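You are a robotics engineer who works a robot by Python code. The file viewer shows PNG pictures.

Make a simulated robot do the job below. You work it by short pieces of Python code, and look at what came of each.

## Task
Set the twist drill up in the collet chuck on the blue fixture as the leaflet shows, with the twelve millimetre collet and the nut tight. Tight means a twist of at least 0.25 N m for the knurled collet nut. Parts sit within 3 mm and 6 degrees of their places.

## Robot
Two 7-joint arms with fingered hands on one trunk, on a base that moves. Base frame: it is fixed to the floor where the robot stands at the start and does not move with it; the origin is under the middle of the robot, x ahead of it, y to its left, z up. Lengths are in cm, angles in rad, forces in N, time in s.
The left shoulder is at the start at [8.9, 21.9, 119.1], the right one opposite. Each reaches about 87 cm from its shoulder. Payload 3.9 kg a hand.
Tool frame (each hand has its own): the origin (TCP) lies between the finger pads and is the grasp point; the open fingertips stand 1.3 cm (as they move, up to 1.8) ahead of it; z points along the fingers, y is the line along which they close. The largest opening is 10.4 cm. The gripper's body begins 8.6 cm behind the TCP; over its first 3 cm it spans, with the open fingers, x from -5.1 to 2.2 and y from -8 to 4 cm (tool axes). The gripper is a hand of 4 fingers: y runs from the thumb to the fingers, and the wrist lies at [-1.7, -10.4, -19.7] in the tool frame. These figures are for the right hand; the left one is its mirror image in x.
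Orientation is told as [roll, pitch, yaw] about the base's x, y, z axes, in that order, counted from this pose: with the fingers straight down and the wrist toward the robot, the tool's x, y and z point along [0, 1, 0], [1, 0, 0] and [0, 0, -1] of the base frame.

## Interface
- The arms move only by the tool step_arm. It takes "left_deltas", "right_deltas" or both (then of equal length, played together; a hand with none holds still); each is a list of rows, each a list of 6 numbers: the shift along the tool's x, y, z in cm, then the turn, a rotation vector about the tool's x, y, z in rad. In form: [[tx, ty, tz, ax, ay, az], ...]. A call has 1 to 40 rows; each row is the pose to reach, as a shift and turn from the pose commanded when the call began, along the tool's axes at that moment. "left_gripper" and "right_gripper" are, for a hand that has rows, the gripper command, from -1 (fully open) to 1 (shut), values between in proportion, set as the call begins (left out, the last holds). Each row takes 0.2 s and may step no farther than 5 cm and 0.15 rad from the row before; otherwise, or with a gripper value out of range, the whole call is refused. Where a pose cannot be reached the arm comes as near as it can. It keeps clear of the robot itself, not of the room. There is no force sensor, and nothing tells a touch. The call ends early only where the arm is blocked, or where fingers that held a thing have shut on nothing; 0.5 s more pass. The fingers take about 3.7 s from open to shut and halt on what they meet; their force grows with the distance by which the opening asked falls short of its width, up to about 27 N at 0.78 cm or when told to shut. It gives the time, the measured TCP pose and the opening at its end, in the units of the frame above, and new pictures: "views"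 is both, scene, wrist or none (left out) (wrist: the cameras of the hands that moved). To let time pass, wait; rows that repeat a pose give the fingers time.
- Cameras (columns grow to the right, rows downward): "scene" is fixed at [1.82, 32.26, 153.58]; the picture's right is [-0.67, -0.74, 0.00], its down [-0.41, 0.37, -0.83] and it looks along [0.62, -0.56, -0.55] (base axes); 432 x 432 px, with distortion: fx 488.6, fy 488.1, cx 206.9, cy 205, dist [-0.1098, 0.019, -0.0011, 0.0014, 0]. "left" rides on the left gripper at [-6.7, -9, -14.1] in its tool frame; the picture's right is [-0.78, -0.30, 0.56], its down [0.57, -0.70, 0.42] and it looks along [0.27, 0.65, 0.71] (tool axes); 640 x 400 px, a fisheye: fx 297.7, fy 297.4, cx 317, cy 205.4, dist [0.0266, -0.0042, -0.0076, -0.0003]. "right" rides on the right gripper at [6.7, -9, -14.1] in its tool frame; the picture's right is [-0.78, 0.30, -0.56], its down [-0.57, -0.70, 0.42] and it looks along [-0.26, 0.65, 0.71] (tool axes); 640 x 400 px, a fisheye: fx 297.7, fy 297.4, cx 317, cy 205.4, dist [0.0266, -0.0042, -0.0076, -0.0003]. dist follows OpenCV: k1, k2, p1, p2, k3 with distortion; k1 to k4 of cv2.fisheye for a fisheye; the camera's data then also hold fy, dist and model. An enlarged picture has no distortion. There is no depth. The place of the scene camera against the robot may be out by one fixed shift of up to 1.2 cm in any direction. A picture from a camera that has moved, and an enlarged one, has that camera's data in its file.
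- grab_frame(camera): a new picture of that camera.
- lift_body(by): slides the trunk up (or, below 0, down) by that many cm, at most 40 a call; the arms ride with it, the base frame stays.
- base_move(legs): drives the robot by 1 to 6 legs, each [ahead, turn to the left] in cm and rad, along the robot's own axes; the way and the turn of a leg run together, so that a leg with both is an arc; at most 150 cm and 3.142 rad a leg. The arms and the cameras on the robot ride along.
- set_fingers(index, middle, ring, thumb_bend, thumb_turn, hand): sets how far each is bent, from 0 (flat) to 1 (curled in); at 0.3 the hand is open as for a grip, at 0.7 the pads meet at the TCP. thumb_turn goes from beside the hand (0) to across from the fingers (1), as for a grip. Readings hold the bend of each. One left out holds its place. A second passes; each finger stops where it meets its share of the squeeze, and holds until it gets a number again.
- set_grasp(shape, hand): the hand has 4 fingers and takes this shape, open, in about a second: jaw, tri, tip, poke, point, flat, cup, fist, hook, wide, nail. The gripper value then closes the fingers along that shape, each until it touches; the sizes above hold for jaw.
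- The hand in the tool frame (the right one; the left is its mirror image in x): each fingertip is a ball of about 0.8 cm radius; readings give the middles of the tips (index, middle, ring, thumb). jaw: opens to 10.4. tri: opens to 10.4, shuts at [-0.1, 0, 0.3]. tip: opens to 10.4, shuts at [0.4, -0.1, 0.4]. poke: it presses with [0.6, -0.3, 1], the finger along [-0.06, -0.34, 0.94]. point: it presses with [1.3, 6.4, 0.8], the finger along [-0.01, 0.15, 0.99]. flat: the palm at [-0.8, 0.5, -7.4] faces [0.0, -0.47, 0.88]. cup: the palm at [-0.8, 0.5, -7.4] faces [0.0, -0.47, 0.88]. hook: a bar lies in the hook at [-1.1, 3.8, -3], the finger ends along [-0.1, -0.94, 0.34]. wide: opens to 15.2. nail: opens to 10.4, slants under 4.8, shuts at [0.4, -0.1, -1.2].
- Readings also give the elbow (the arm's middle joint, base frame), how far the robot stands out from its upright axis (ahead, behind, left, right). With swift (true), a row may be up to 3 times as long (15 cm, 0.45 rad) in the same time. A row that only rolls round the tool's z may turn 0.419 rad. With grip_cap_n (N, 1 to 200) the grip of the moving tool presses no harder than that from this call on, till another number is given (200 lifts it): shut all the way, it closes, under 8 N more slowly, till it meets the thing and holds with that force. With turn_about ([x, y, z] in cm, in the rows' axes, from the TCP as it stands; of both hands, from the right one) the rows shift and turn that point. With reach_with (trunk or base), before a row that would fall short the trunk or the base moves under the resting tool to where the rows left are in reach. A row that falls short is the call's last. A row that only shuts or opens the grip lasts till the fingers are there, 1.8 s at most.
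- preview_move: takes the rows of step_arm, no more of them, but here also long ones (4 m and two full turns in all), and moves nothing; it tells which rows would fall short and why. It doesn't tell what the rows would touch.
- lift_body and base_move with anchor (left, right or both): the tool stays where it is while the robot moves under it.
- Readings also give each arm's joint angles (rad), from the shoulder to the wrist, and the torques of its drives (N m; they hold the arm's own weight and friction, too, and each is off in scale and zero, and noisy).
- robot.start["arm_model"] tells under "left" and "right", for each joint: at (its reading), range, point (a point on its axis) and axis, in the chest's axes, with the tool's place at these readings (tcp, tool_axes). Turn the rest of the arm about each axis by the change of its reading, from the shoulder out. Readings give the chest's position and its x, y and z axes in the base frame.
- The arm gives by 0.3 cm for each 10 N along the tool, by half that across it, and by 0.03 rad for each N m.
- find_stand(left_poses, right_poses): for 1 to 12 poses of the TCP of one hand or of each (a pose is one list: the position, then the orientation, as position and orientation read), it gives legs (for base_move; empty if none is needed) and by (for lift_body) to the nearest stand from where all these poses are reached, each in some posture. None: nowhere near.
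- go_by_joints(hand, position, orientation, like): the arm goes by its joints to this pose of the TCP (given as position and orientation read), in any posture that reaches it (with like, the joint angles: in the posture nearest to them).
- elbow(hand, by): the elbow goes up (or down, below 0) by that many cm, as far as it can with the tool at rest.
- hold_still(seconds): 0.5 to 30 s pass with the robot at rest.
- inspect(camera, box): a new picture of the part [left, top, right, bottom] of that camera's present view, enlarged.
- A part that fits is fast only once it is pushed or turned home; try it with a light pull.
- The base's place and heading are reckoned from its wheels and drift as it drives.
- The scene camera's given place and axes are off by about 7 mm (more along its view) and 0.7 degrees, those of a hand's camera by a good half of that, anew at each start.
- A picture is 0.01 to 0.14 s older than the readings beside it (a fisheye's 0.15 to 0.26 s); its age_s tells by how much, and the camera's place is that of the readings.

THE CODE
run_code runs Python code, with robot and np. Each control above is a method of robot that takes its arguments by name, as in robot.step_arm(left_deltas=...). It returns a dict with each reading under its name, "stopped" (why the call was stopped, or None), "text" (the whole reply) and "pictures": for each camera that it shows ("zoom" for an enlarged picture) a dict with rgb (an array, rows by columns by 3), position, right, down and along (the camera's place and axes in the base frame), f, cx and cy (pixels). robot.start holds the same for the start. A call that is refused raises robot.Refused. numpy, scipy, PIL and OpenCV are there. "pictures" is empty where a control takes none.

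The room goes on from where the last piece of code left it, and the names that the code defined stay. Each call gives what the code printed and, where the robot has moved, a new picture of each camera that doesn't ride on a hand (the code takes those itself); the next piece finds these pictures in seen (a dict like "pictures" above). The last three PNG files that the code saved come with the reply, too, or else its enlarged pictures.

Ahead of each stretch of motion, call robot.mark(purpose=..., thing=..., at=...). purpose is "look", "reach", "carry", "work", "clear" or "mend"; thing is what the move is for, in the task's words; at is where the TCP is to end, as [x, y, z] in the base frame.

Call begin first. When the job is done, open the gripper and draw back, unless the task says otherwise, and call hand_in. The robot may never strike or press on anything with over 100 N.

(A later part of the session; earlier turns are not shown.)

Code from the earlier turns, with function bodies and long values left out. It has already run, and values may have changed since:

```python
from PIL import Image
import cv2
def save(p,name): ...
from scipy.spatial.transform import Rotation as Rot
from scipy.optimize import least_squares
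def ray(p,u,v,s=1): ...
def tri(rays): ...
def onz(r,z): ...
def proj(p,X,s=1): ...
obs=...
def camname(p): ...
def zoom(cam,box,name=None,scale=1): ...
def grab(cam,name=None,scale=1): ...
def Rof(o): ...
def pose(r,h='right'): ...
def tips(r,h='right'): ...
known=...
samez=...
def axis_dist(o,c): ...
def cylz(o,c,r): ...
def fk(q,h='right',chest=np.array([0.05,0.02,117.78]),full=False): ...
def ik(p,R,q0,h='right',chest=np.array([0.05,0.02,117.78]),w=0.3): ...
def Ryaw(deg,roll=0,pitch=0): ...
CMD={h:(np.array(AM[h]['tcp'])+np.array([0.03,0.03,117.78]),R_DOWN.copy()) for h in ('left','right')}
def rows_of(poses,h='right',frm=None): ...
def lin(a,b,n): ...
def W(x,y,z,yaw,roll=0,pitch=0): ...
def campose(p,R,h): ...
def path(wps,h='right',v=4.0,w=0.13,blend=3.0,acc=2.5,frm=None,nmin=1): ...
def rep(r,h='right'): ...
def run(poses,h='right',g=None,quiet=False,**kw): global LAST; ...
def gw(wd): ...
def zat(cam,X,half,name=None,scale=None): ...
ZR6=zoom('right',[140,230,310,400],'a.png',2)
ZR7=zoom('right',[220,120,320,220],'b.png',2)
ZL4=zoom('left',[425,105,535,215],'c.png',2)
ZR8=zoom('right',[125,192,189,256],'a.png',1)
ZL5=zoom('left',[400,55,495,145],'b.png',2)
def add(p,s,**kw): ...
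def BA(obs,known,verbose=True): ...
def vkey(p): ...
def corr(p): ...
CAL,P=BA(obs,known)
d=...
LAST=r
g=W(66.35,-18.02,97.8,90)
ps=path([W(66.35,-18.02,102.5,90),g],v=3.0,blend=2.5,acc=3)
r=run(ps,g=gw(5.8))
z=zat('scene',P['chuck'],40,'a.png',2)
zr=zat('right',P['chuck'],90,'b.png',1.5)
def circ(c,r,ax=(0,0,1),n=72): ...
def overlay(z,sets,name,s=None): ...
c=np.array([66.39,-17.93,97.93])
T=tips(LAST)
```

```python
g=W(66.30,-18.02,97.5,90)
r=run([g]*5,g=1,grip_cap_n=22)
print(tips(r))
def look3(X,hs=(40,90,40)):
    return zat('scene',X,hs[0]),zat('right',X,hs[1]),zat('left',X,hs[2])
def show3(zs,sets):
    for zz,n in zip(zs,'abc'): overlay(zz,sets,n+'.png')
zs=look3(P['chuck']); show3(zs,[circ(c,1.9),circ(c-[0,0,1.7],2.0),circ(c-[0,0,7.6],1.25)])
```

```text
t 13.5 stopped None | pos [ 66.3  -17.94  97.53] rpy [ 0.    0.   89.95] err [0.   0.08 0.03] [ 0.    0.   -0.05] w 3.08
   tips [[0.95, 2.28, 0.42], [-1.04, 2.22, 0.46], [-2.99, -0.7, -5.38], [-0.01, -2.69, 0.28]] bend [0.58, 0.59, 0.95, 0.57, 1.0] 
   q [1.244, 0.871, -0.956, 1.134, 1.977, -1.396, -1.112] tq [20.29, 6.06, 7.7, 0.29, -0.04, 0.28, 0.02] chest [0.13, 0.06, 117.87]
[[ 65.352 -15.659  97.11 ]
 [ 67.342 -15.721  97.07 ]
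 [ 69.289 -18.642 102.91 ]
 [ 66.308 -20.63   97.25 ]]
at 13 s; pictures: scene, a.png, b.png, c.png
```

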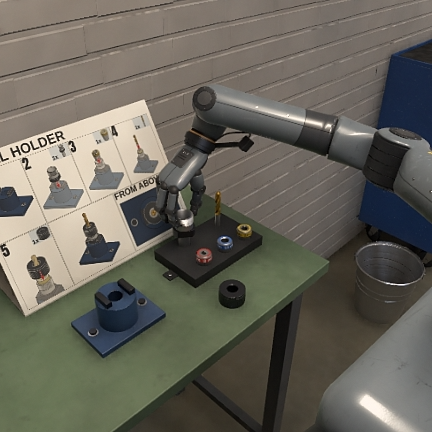

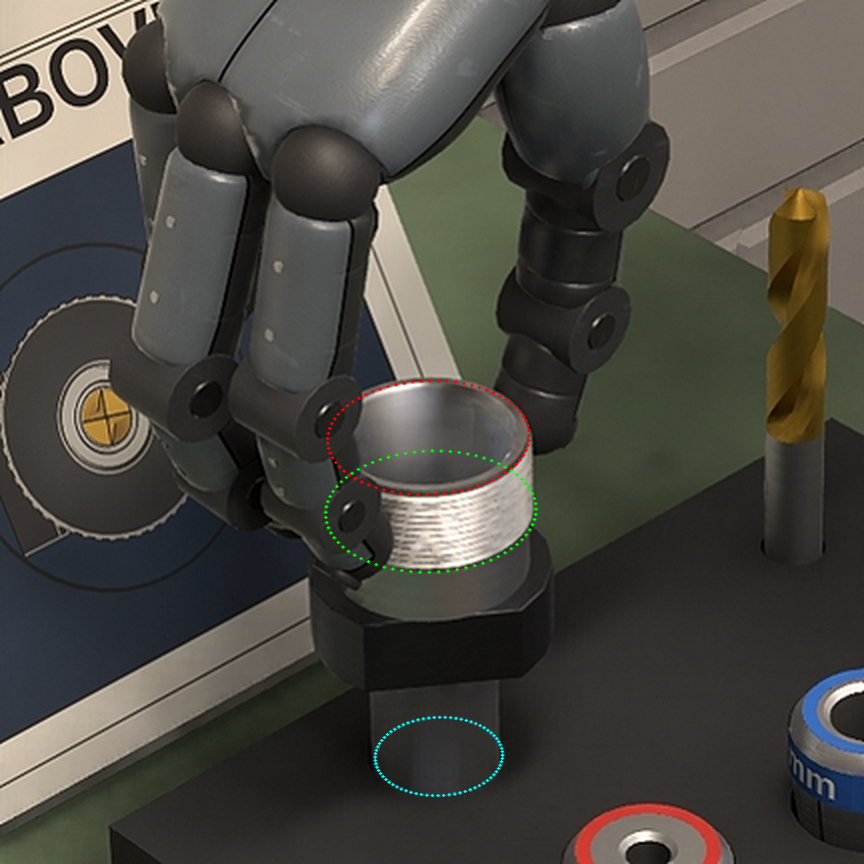

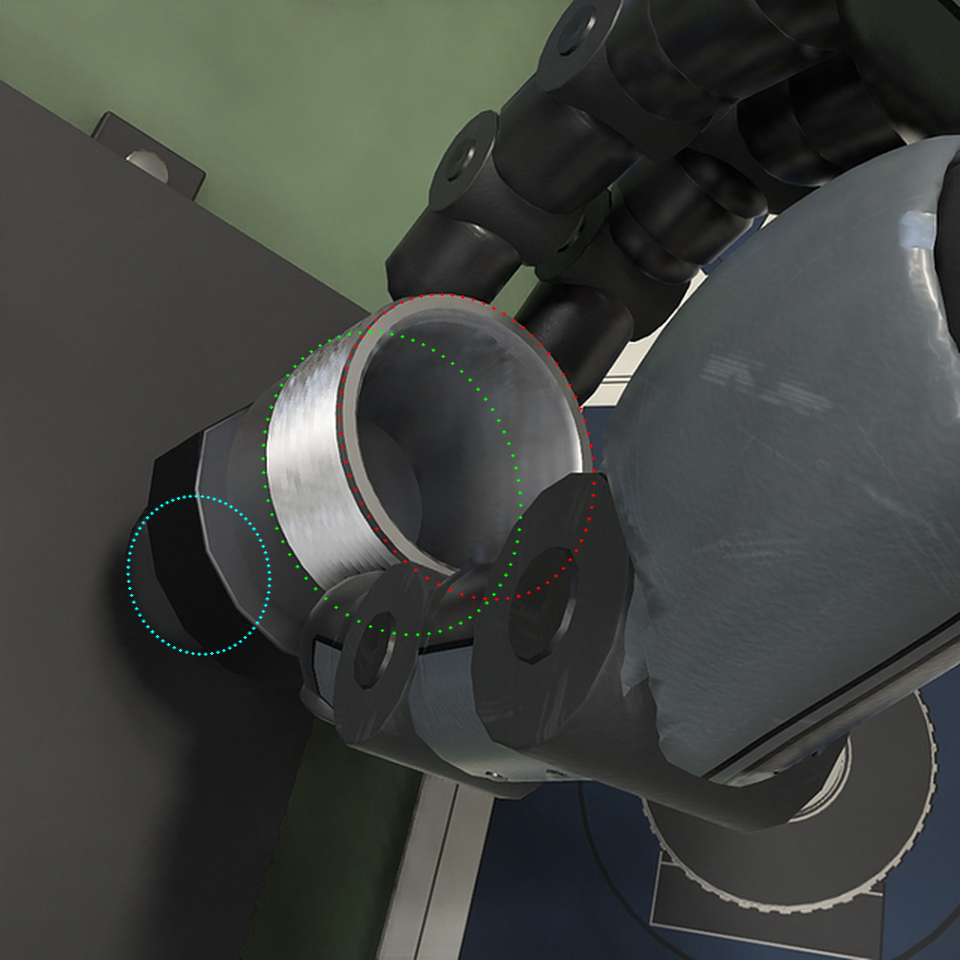

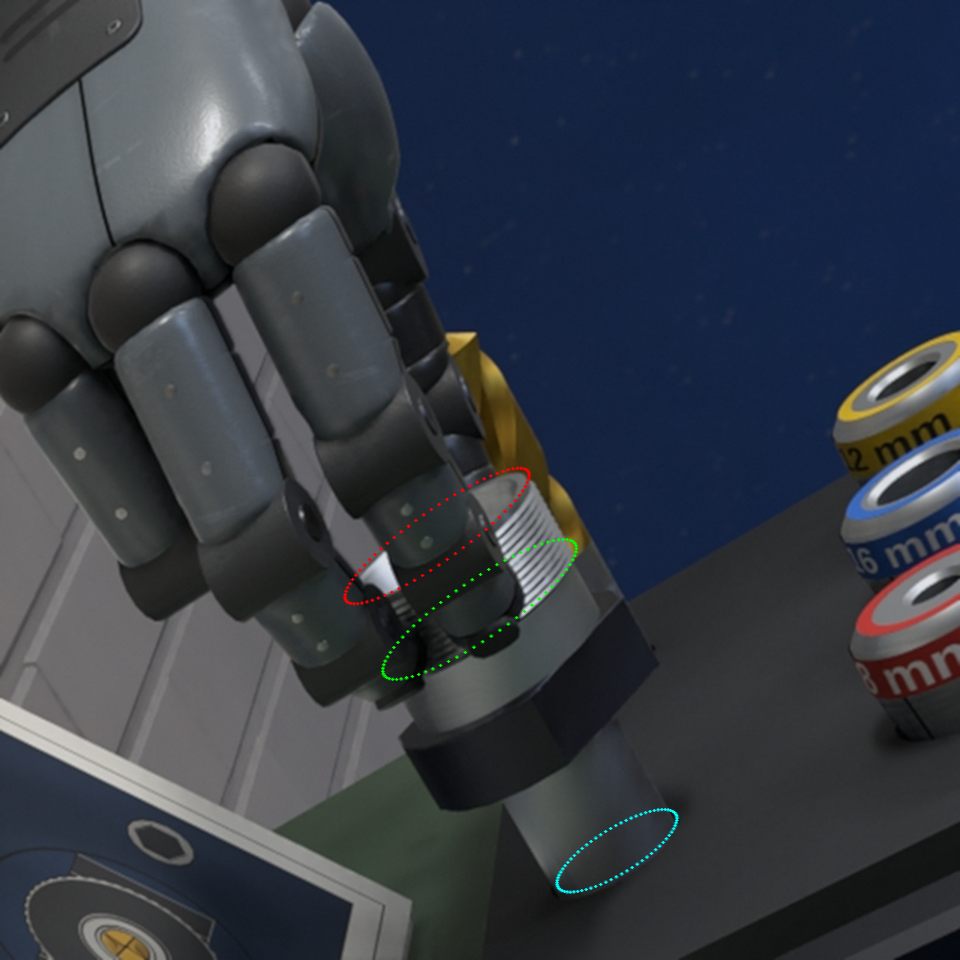

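```python
H=np.array([58.765,3.75,94.6])
pg,Rg=pose(LAST); ctool=Rg.T@(np.array([66.39,-17.92,97.9])-pg); print(ctool)
robot.mark(purpose='carry',thing='collet chuck',at=[58.77,3.75,98.75])
r=run(path([W(66.30,-18.02,102.5,90)],v=1.5,acc=2.5))
def held(ct,r=None):
    p,R=pose(r or LAST); return p+R@ct
c=held(ctool)
zs=look3(c-[0,0,4.5]); show3(zs,[circ(c,1.9),circ(c-[0,0,1.7],2.0),circ(c-[0,0,9.5],1.25)])
```

```text
[-0.09  0.02 -0.37]
t 15.7 stopped None | pos [ 66.36 -18.18 102.61] rpy [ 0.11  0.   89.95] err [ 0.06 -0.16  0.11] [ 0.    0.11 -0.05] w 2.7
   tips [[0.95, 2.28, 0.42], [-1.19, 2.11, 0.37], [-2.94, -0.37, -6.56], [0.02, -2.53, 0.33]] bend [0.58, 0.6, 1.0, 0.6, 1.0] 
   q [1.323, 0.902, -0.951, 1.136, 2.016, -1.459, -1.068] tq [23.5, 5.81, 9.92, 0.48, 0.18, 0.57, 0.14] chest [0.04, -0.09, 117.64]
at 16 s; pictures: scene, a.png, b.png, c.png
```

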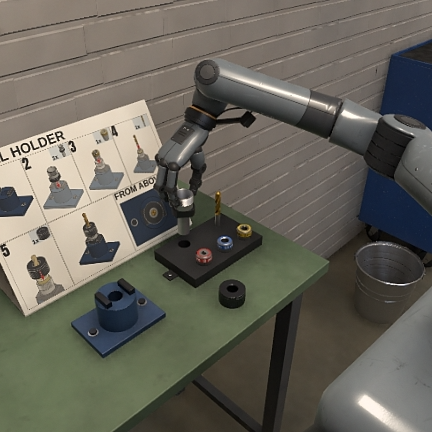

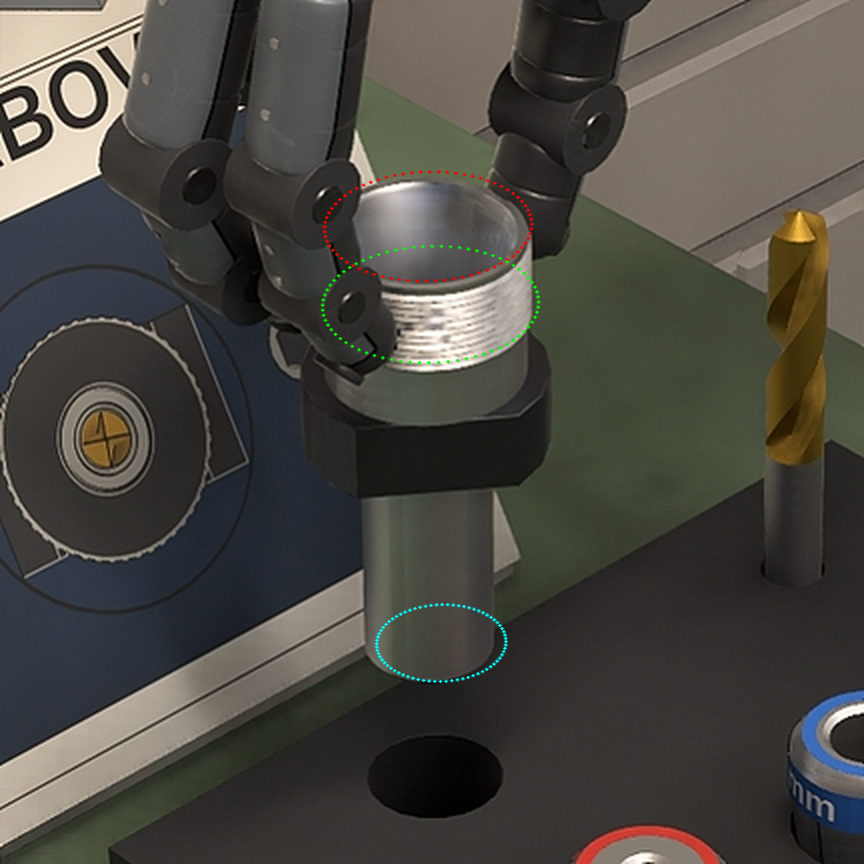

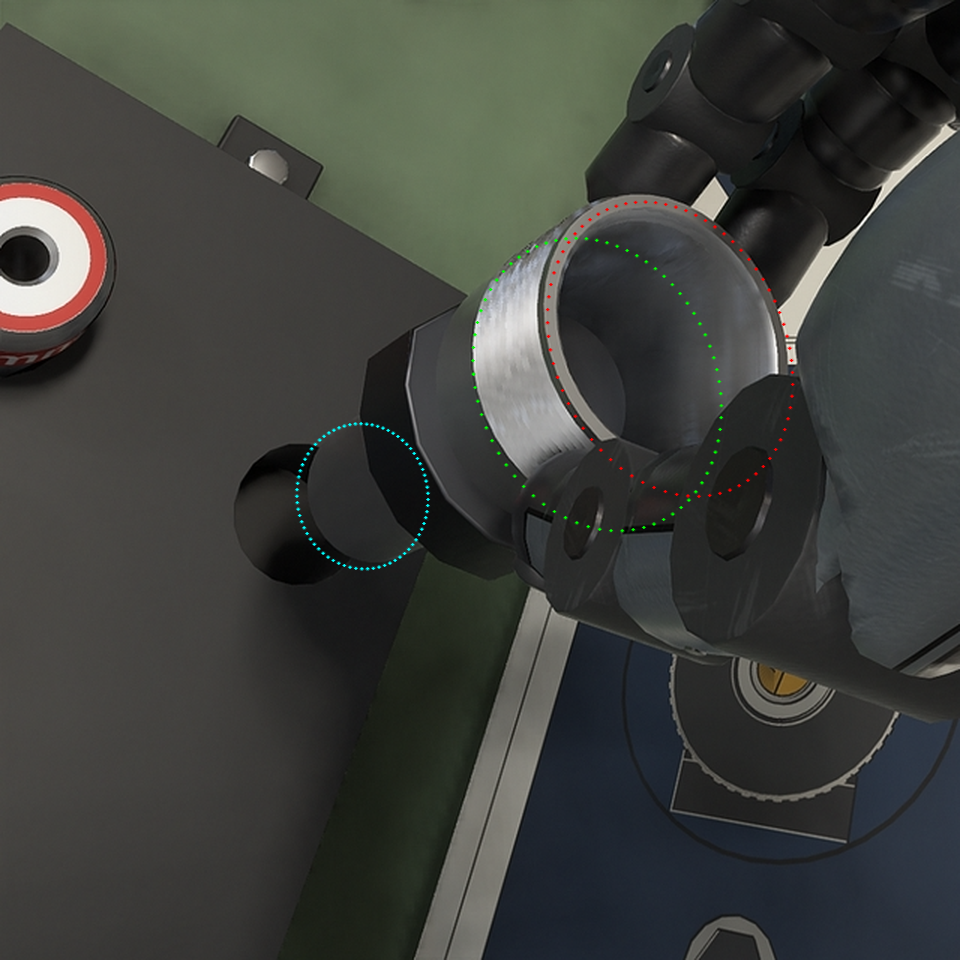

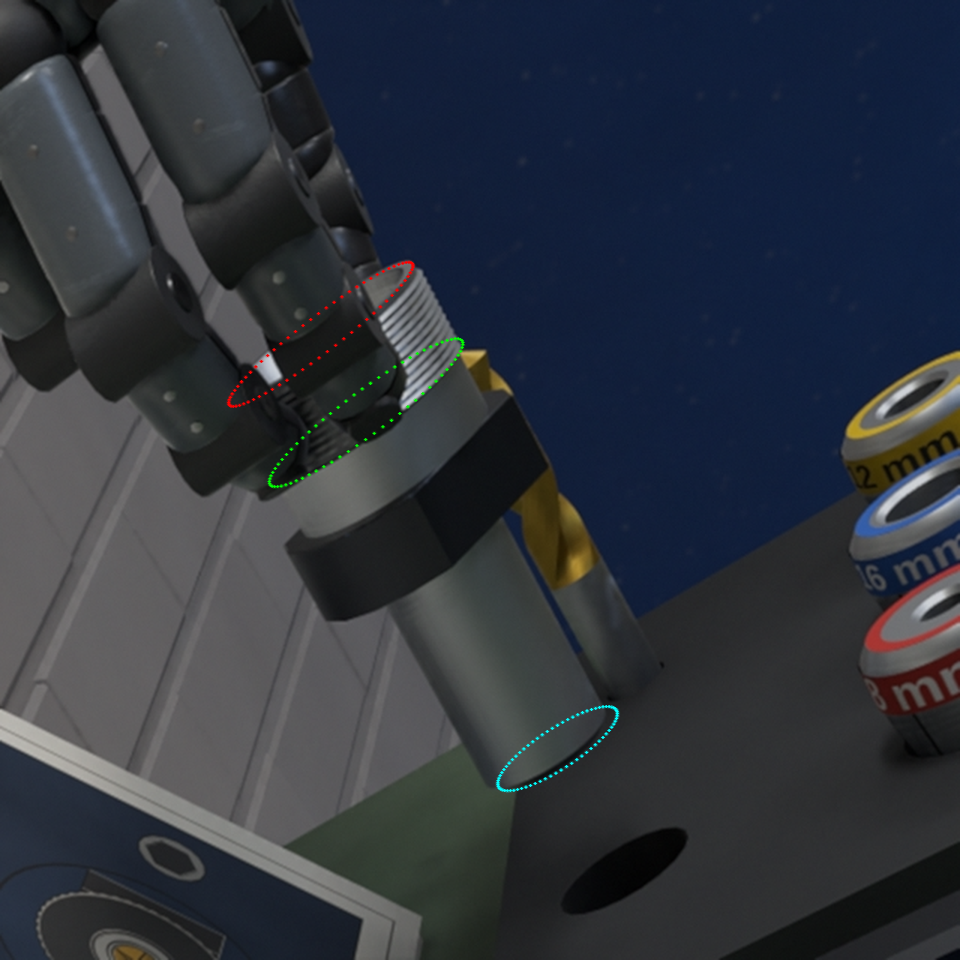

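```python
yaw=90-55.2
Rp=Ryaw(yaw); pp=np.array([H[0],H[1],105.7])-Rp@np.array([-0.15,0.1,-0.3])
ps=path([W(66.0,-17.2,106.5,88),(pp+[0,0,1.8],Rp),(pp,Rp)],v=3.0,w=0.11,blend=2.0,acc=3)
print(len(ps),[p[0].round(1).tolist() for p in ps]); print(robot.preview_move(right_deltas=rows_of(ps))['text'])
r=run(ps)
c=held(ctool)
zs=look3(c-[0,0,6.5],(48,100,70)); show3(zs,[circ(c,1.9),circ(c-[0,0,1.7],2.0),circ(c-[0,0,9.5],1.25),circ(H,3.6)])
```

```text
13 [[66.3, -17.9, 103.0], [66.2, -17.6, 104.4], [65.7, -16.4, 106.4], [64.8, -13.9, 106.6], [64.0, -11.4, 106.7], [63.1, -9.0, 106.8], [62.2, -6.5, 106.9], [61.4, -4.0, 106.9], [60.5, -1.6, 107.0], [59.6, 0.9, 107.1], [58.9, 2.9, 107.0], [58.6, 3.8, 105.9], [58.6, 3.8, 105.4]]
every row is in reach
right fingertips at the last pose, as now bent (base frame): [[60.0, 5.9, 105.0], [61.0, 4.1, 105.0], [60.0, 1.1, 111.9], [56.5, 2.4, 105.1]]
t 19.0 stopped None | pos [ 58.55   3.83 105.37] rpy [ 0.11  0.17 35.07] err [-0.047  0.014 -0.03 ] [-0.    0.21  0.26] w 2.69
   tips [[0.95, 2.28, 0.42], [-1.19, 2.11, 0.37], [-2.94, -0.37, -6.56], [0.02, -2.53, 0.33]] bend [0.58, 0.6, 1.0, 0.6, 1.0] 
   q [1.497, 0.874, -1.262, 1.909, 1.208, -1.089, 0.846] tq [20.12, 4.73, 12.47, -1.7, -1.86, 0.97, 0.09] chest [0.25, 0.08, 117.76]
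at 19 s; pictures: scene, a.png, b.png, c.png
```

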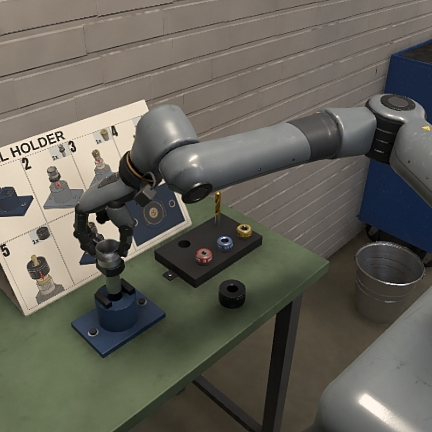

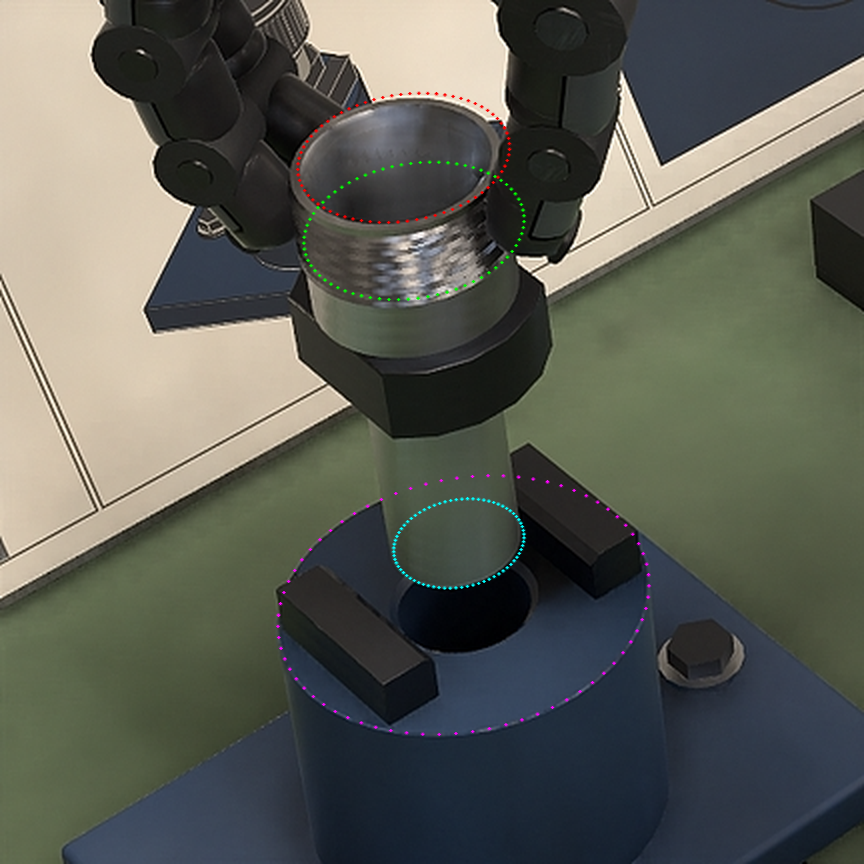

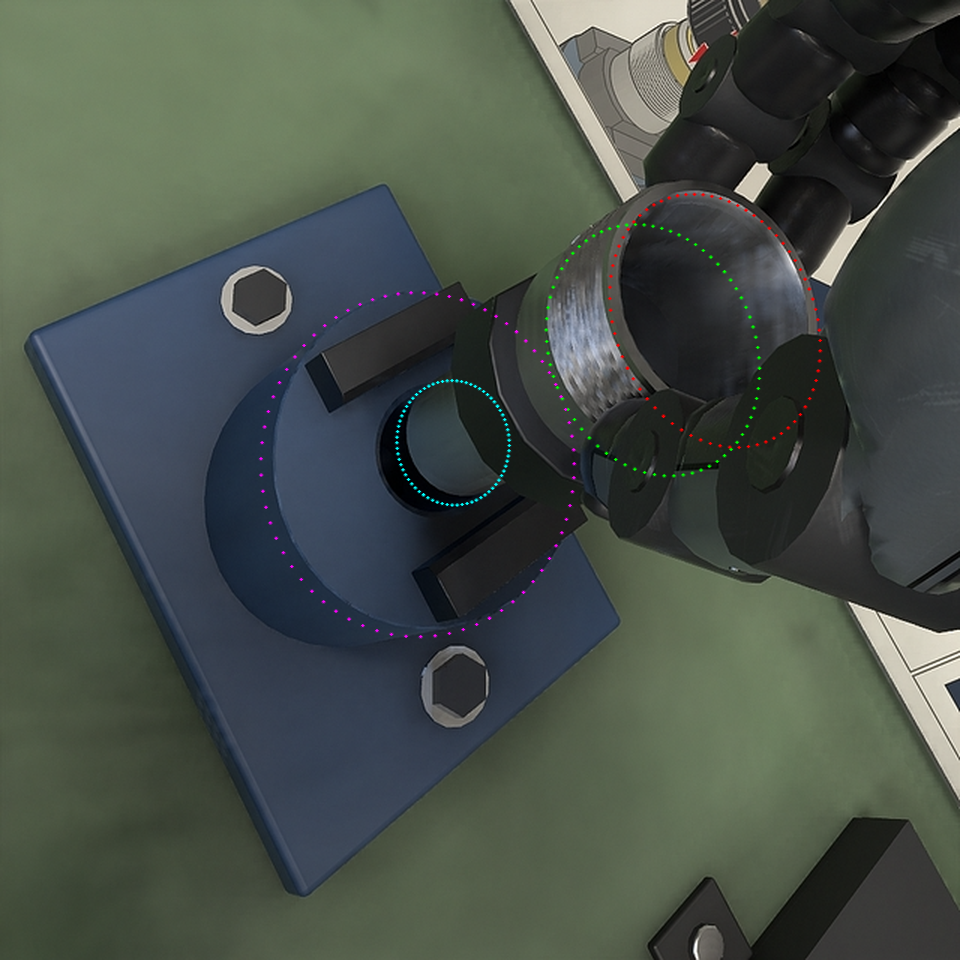

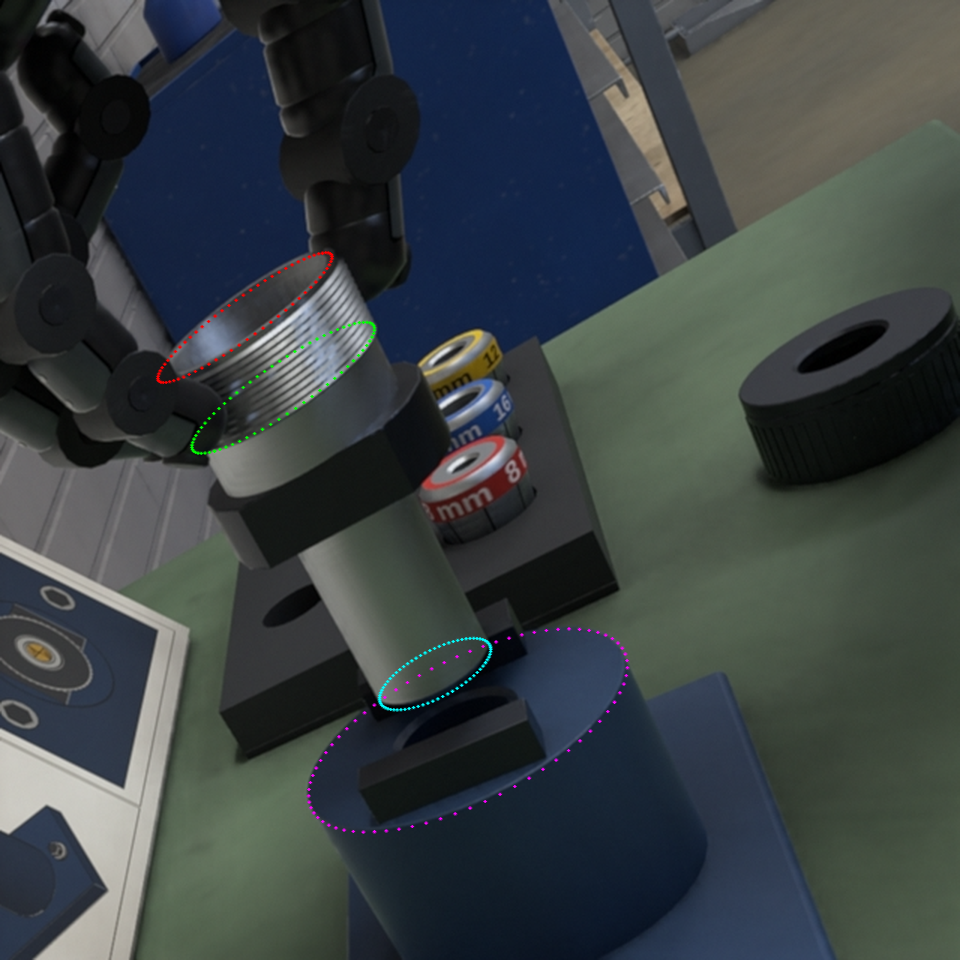

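```python
zs=(zat('scene',[58.8,3.8,99.8],38,'a.png',3),zat('right',[58.8,3.8,98],80,'b.png',2),zat('left',[58.8,3.8,100],58,'c.png',2))
print(zs[1]['position'],zs[2]['position'])
for zz,s in zip(zs,(3,2,2)): print({k:proj(corr(zz),P[k],s)[0].round(1).tolist() for k in P if k.startswith('lug') or k.startswith('bolt')})
```

```text
[ 47.45   4.27 119.45] [ 51.2   36.8  113.02]
{'boltR': [1172.0, 1099.0], 'boltL': [339.2, 1623.7], 'lugR_out_near': [1049.7, 891.8], 'lugR_out_far': [845.1, 725.0], 'lugL_out_near': [568.7, 1183.0], 'lugL_out_far': [367.8, 1002.2]}
{'boltR': [613.0, 1033.7], 'boltL': [264.7, 353.5], 'lugR_out_near': [601.7, 916.4], 'lugR_out_far': [828.2, 746.2], 'lugL_out_near': [363.7, 455.0], 'lugL_out_far': [605.6, 332.0]}
{'boltR': [809.8, 1098.6], 'boltL': [873.8, 1509.7], 'lugR_out_near': [793.5, 827.8], 'lugR_out_far': [545.2, 945.4], 'lugL_out_near': [828.8, 1031.1], 'lugL_out_far': [546.6, 1149.5]}
at 19 s; pictures: a.png, b.png, c.png
```

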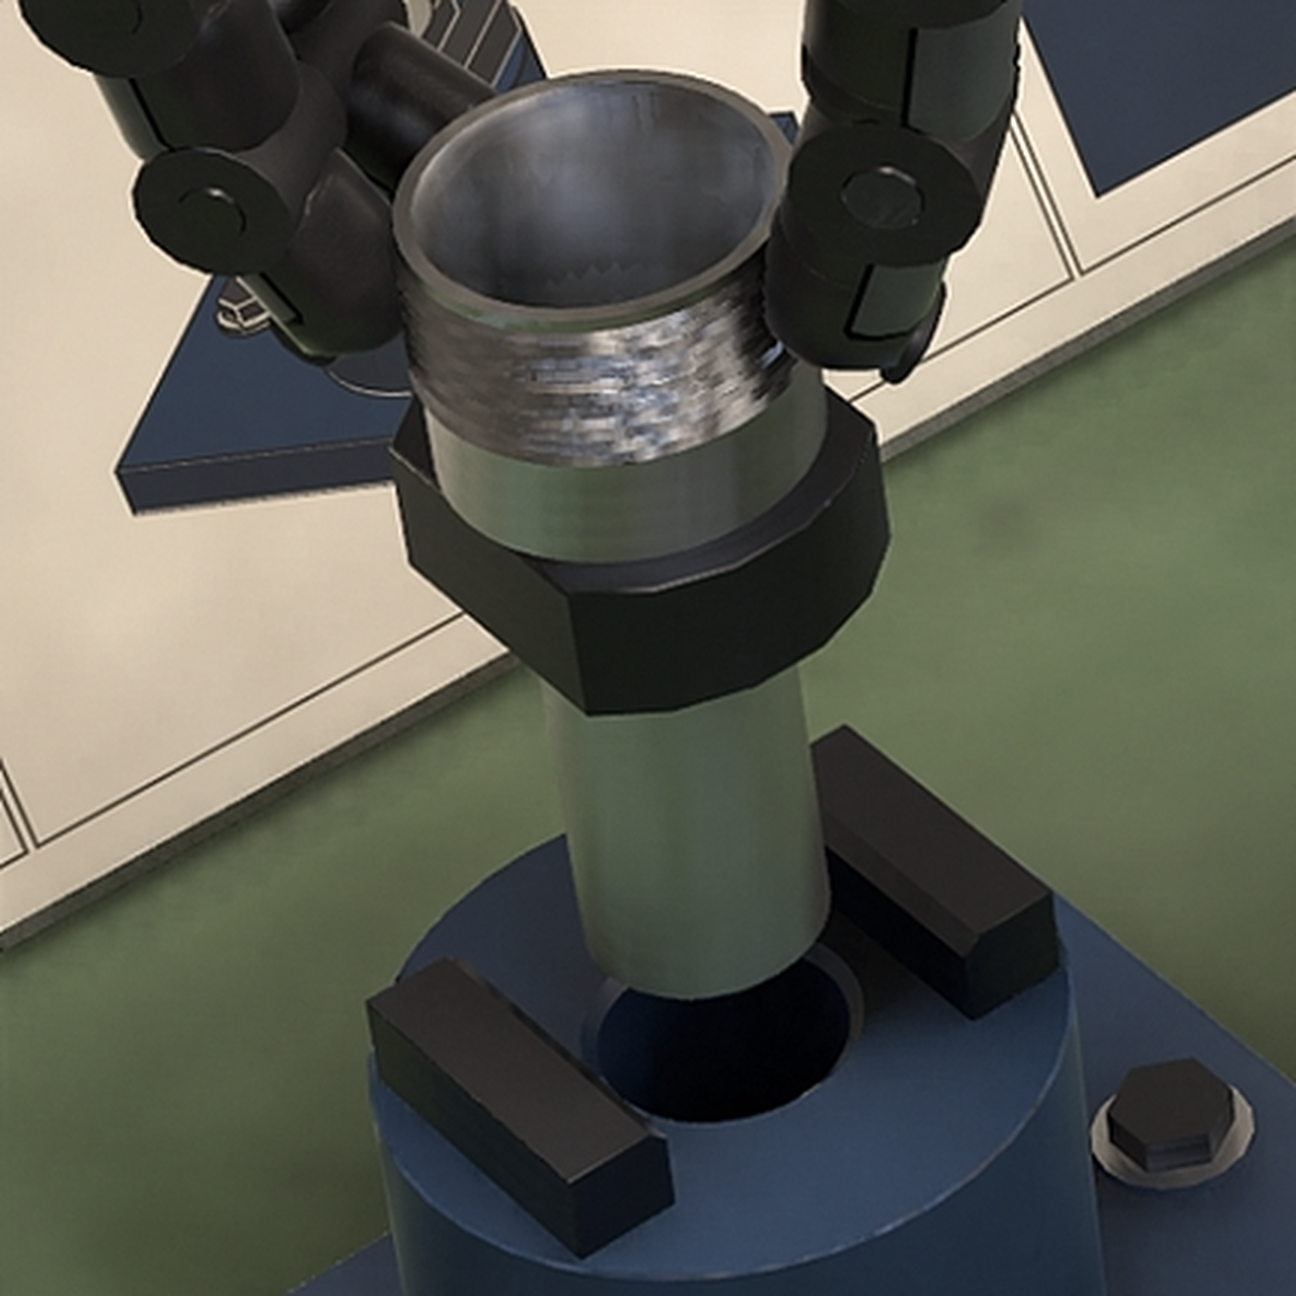

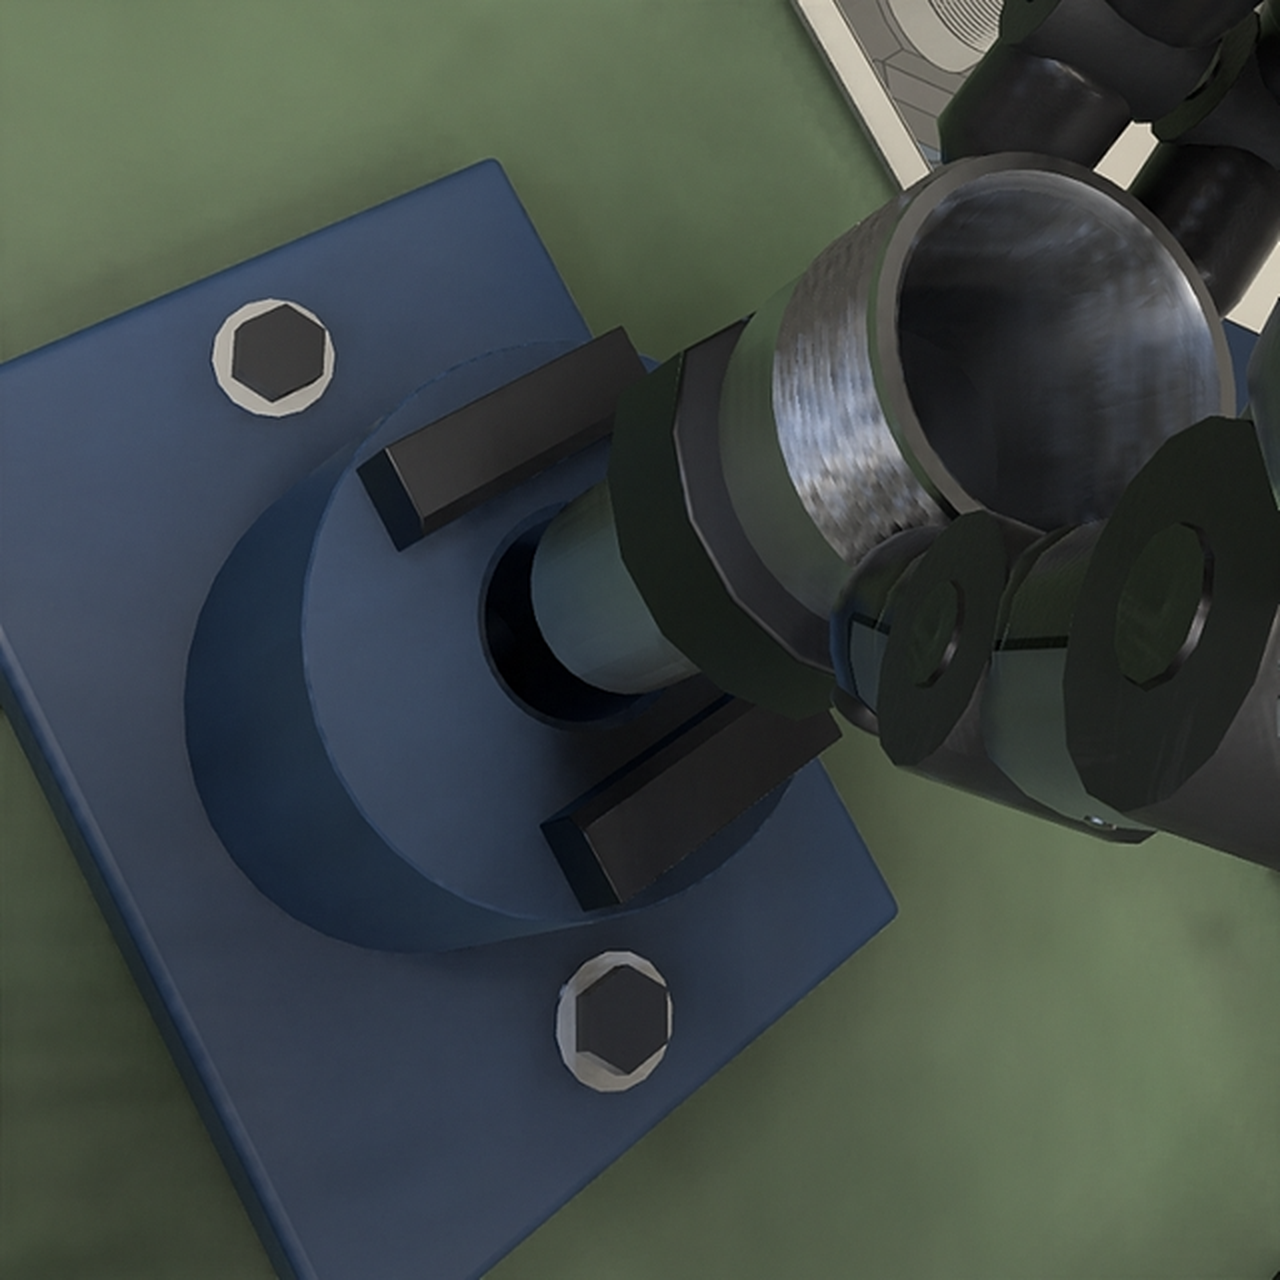

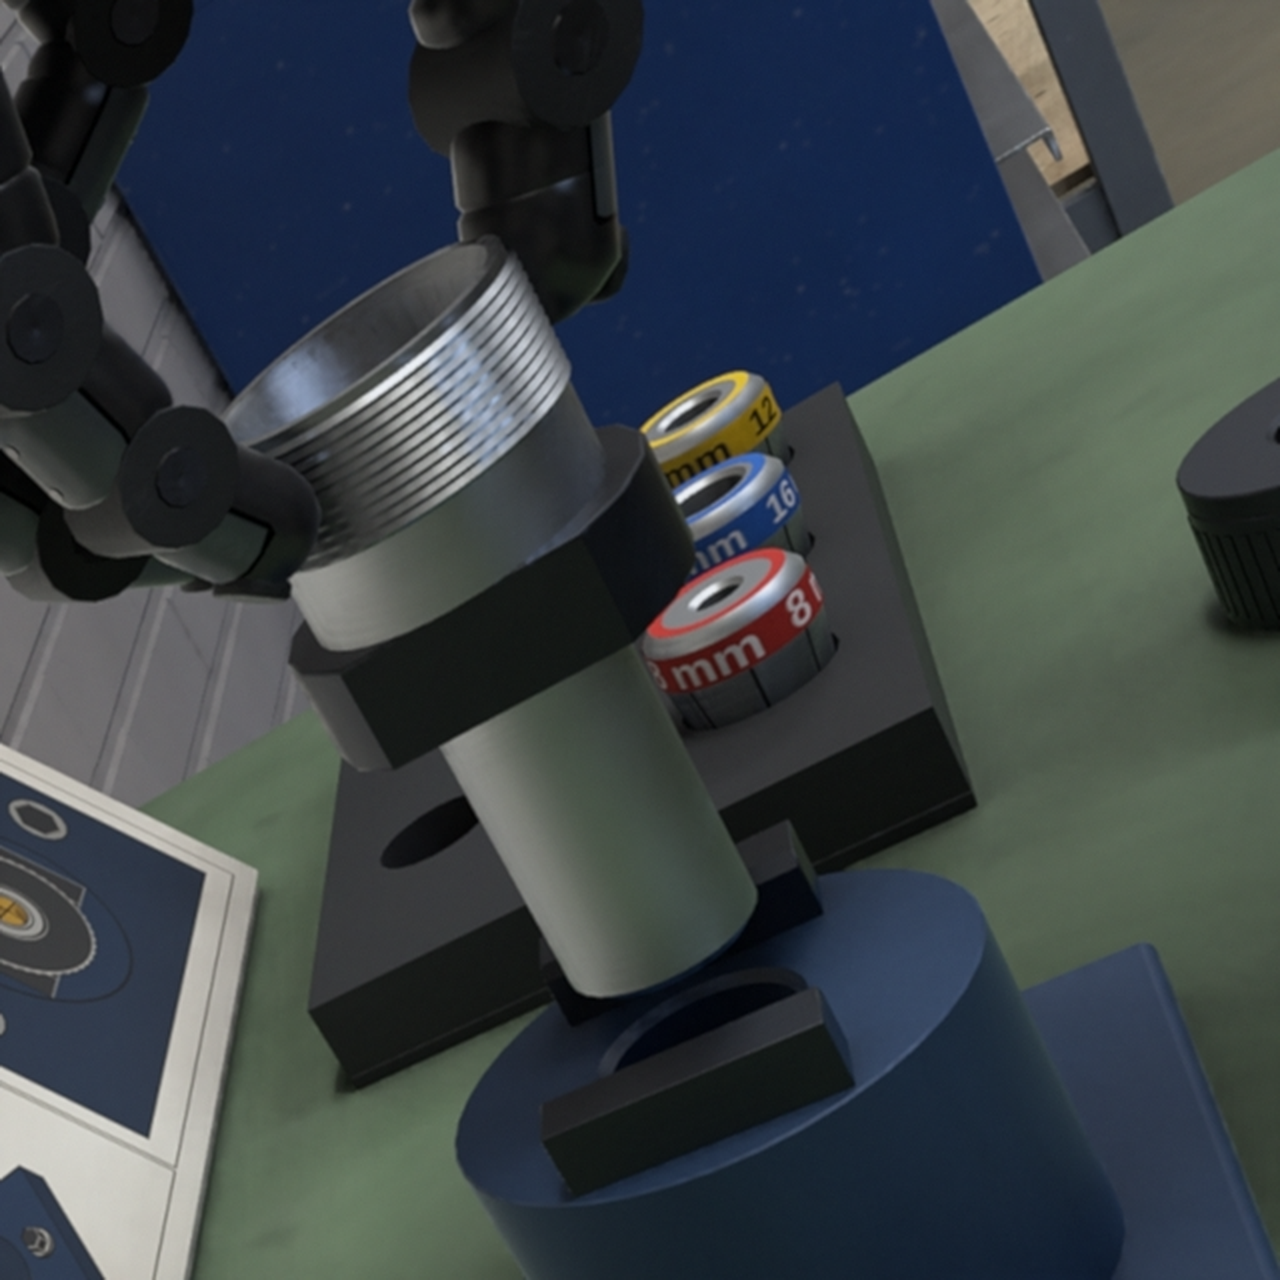

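```python
def register(z,s,**kw):
    k=vkey(z); X=np.array([P[n] for n in kw]); uv=np.array(list(kw.values()),float)
    def f(x):
        CAL[k]=x; return np.r_[(proj(corr(z),X,s)-uv).ravel()/1.5,x[:3]/0.1,x[3:]/0.004]
    sol=least_squares(f,np.zeros(6)); CAL[k]=sol.x; print('reg',k,sol.x[:3],sol.x[3:]*1000,'res',sol.fun[:-6].round(1))
def fitbody(ob,c0,yaw0=0,extra={}):
    keys=list(extra)
    rays=[(o[0],o[1],)+ray(corr(o[2]),o[3],o[4],o[5]) for o in ob]
    def f(x):
        E=dict(zip(keys,x[6:])); val=lambda a:(E[a] if isinstance(a,str) else a)
        R=Rot.from_rotvec([x[3],x[4],0]).as_matrix()@Rot.from_euler('z',x[5]).as_matrix(); res=[]
        for kind,par,o,d in rays:
            o=R.T@(o-x[:3]); d=R.T@d
            if kind=='pt': res+=list(np.cross(np.array([val(a) for a in par])-o,d))
            elif kind=='sil':
                n=np.cross(d,[0,0,1]); n/=np.linalg.norm(n); res.append(abs(o@n)-val(par))
            else:
                X=onz((o,d),val(par[0])); rr=np.linalg.norm(X[:2]); e=np.r_[X[:2]/rr,0]; t=np.cross([0,0,1],e); n=np.cross(t,d); n/=np.linalg.norm(n)
                res.append((rr-val(par[1]))*abs(n@e))
        return np.r_[np.array(res)/0.015,[(x[6+i]-extra[k][0])/extra[k][1] for i,k in enumerate(keys)],(x[5]-yaw0)/1,(x[:3]-c0)/2,x[3:5]/0.3]
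    s=least_squares(f,np.r_[c0,0,0,yaw0,[extra[k][0] for k in keys]],loss='soft_l1')
    sd=np.sqrt(np.diag(np.linalg.inv(s.jac.T@s.jac)))
    R=Rot.from_rotvec([s.x[3],s.x[4],0]).as_matrix()@Rot.from_euler('z',s.x[5]).as_matrix()
    print('c',s.x[:3],sd[:3],'tilt x,y,yaw deg',np.degrees(s.x[3:6]),np.degrees(sd[3:6]),dict(zip(keys,s.x[6:].round(3).tolist())),'\nres',s.fun[:-6].round(1))
    return s.x[:3],R
def O(z,s,kind,par,*uvs): return [(kind,par,z,u,v,s) for u,v in uvs]
register(zs[1],2,boltR=(623,1019),boltL=(280,353),lugR_out_near=(621,904),lugR_out_far=(843,735),lugL_out_near=(386,448),lugL_out_far=(623,326))
register(zs[2],2,lugR_out_near=(788,821),lugL_out_near=(825,1023),lugL_out_far=(544,1141),trayNL=(934,706),trayFL=(309,1011),red=(717,594),trayNR=(836,382))
S,Rr,L=zs
ob=O(S,3,'pt',(1.5,'f',-3.02),(390,451))+O(S,3,'pt',(-1.5,'f',-3.02),(570,594))+O(S,3,'pt',(1.5,'f',-4.52),(409,562))+O(S,3,'pt',(-1.5,'f',-4.52),(585,715))
ob+=O(L,2,'pt',(1.5,'f',-3.02),(343,672))+O(L,2,'pt',(-1.5,'f',-3.02),(581,535))+O(L,2,'pt',(1.5,'f',-4.52),(393,769))+O(L,2,'pt',(-1.5,'f',-4.52),(635,641))+O(Rr,2,'pt',(-1.5,'f',-3.02),(682,352))
ob+=O(S,3,'sil','rs',(570,850),(578,910),(803,680),(826,860))+O(L,2,'sil','rs',(446,756),(556,960),(688,755),(748,872))+O(Rr,2,'sil','rs',(590,490),(690,677))
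ob+=O(S,3,'circ',('zb','rs'),(690,999))+O(Rr,2,'circ',('zb','rs'),(531,585),(628,694),(560,660))
ob+=O(S,3,'circ',(0,'rt'),(630,70),(392,218),(500,96))+O(Rr,2,'circ',(0,'rt'),(1022,152),(1235,400),(1160,226))+O(L,2,'circ',(0,'rt'),(350,304),(485,236))
cb,Rb=fitbody(ob,held(ctool),0.05,{'f':(1.76,.05),'rs':(1.25,.03),'zb':(-9.3,.2),'rt':(1.9,.05)})
print('bottom',cb+Rb@[0,0,-9.5],'hole',H)
```

```text
reg ('right', 47.45, 4.27, 119.45) [-0.214 -0.012 -0.295] [-1.031  2.299 -0.264] res [ 2.8  1.6  0.8 -2.9 -0.5 -0.4 -0.7  0.7 -1.2  0.1 -1.1  0.6]
reg ('left', 51.2, 36.8, 113.02) [-0.007  0.084 -0.021] [-0.38   0.924  1.1  ] res [ 1.1 -0.3  0.  -0.1 -0.4  0.6 -1.2 -0.2  0.2  0.3 -0.4 -0.2  0.8 -0. ]
c [ 58.467   4.003 105.719] [0.016 0.023 0.01 ] tilt x,y,yaw deg [-1.116 -0.933  2.989] [0.159 0.139 0.276] {'f': 1.806, 'rs': 1.255, 'zb': -9.435, 'rt': 1.915} 
res [ 0.1  0.5 -0.1 -2.7 -1.6 -1.8 -0.7 -2.   0.3  0.5 -0.1  0.5  0.5  0.5 -1.1 -0.8 -0.2  0.3  0.9 -0.4  1.6  1.5  0.4 -0.6  0.5  0.5  0.3 -0.8  0.6  2.2  0.3
 -0.8  0.5 -0.5  0.9 -0.5 -0.2  0.3  0.4 -0.6 -0.8  1.5 -0.3  1.7  1.2 -0.9 -1.1  0.3 -1.2  0.9  0.2 -0.7  0.3]
bottom [58.622  3.818 96.222] hole [58.765  3.75  94.6  ]
at 19 s; pictures: none, as the robot has not moved
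```

```python
def place_pose(cb,Rb,target,yaw=None,frm=None):
    """commanded pose that brings the held body (cb,Rb) upright to target"""
    p,R=frm or CMD['right']
    if yaw is None:
        a=Rb[:,2]; v=np.cross(a,[0,0,1]); dR=Rot.from_rotvec(v/np.linalg.norm(v)*np.arcsin(np.linalg.norm(v))).as_matrix()
    else: dR=Rot.from_euler('z',np.radians(yaw)).as_matrix()@Rb.T
    return (np.array(target)+dR@(p-cb),dR@R)
a=place_pose(cb,Rb,[H[0],H[1],104.7],2.9); print(a[0],CMD['right'][0])
def dz(a,d): return (a[0]+[0,0,d],a[1])
ps=lin(CMD['right'],a,3)+[dz(a,d) for d in (-0.3,-0.65,-1.05,-1.55,-2.2,-2.9,-3.5,-3.9)]
r=run(ps)
c=np.array([H[0],H[1],100.8])
zs=look3(c-[0,0,3],(40,90,60)); show3(zs,[circ(c,1.9),circ(c-[0,0,1.7],2.0),circ(H,3.6)])
```

```text
[ 58.89    3.569 104.376] [ 58.597   3.816 105.4  ]
t 21.5 stopped None | pos [ 58.87   3.44 100.42] rpy [ 1.43  0.34 34.66] err [-0.02  -0.129 -0.056] [-0.14  0.17 -0.05] w 2.7
   tips [[0.95, 2.28, 0.42], [-1.19, 2.11, 0.37], [-2.94, -0.37, -6.56], [0.1, -2.5, 0.33]] bend [0.58, 0.6, 1.0, 0.6, 1.0] 
   q [1.407, 0.86, -1.302, 1.902, 1.112, -1.021, 0.871] tq [20.07, 4.04, 12.38, -0.61, -1.86, 1.08, 0.18] chest [0.25, 0.07, 117.76]
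at 22 s; pictures: scene, a.png, b.png, c.png
```

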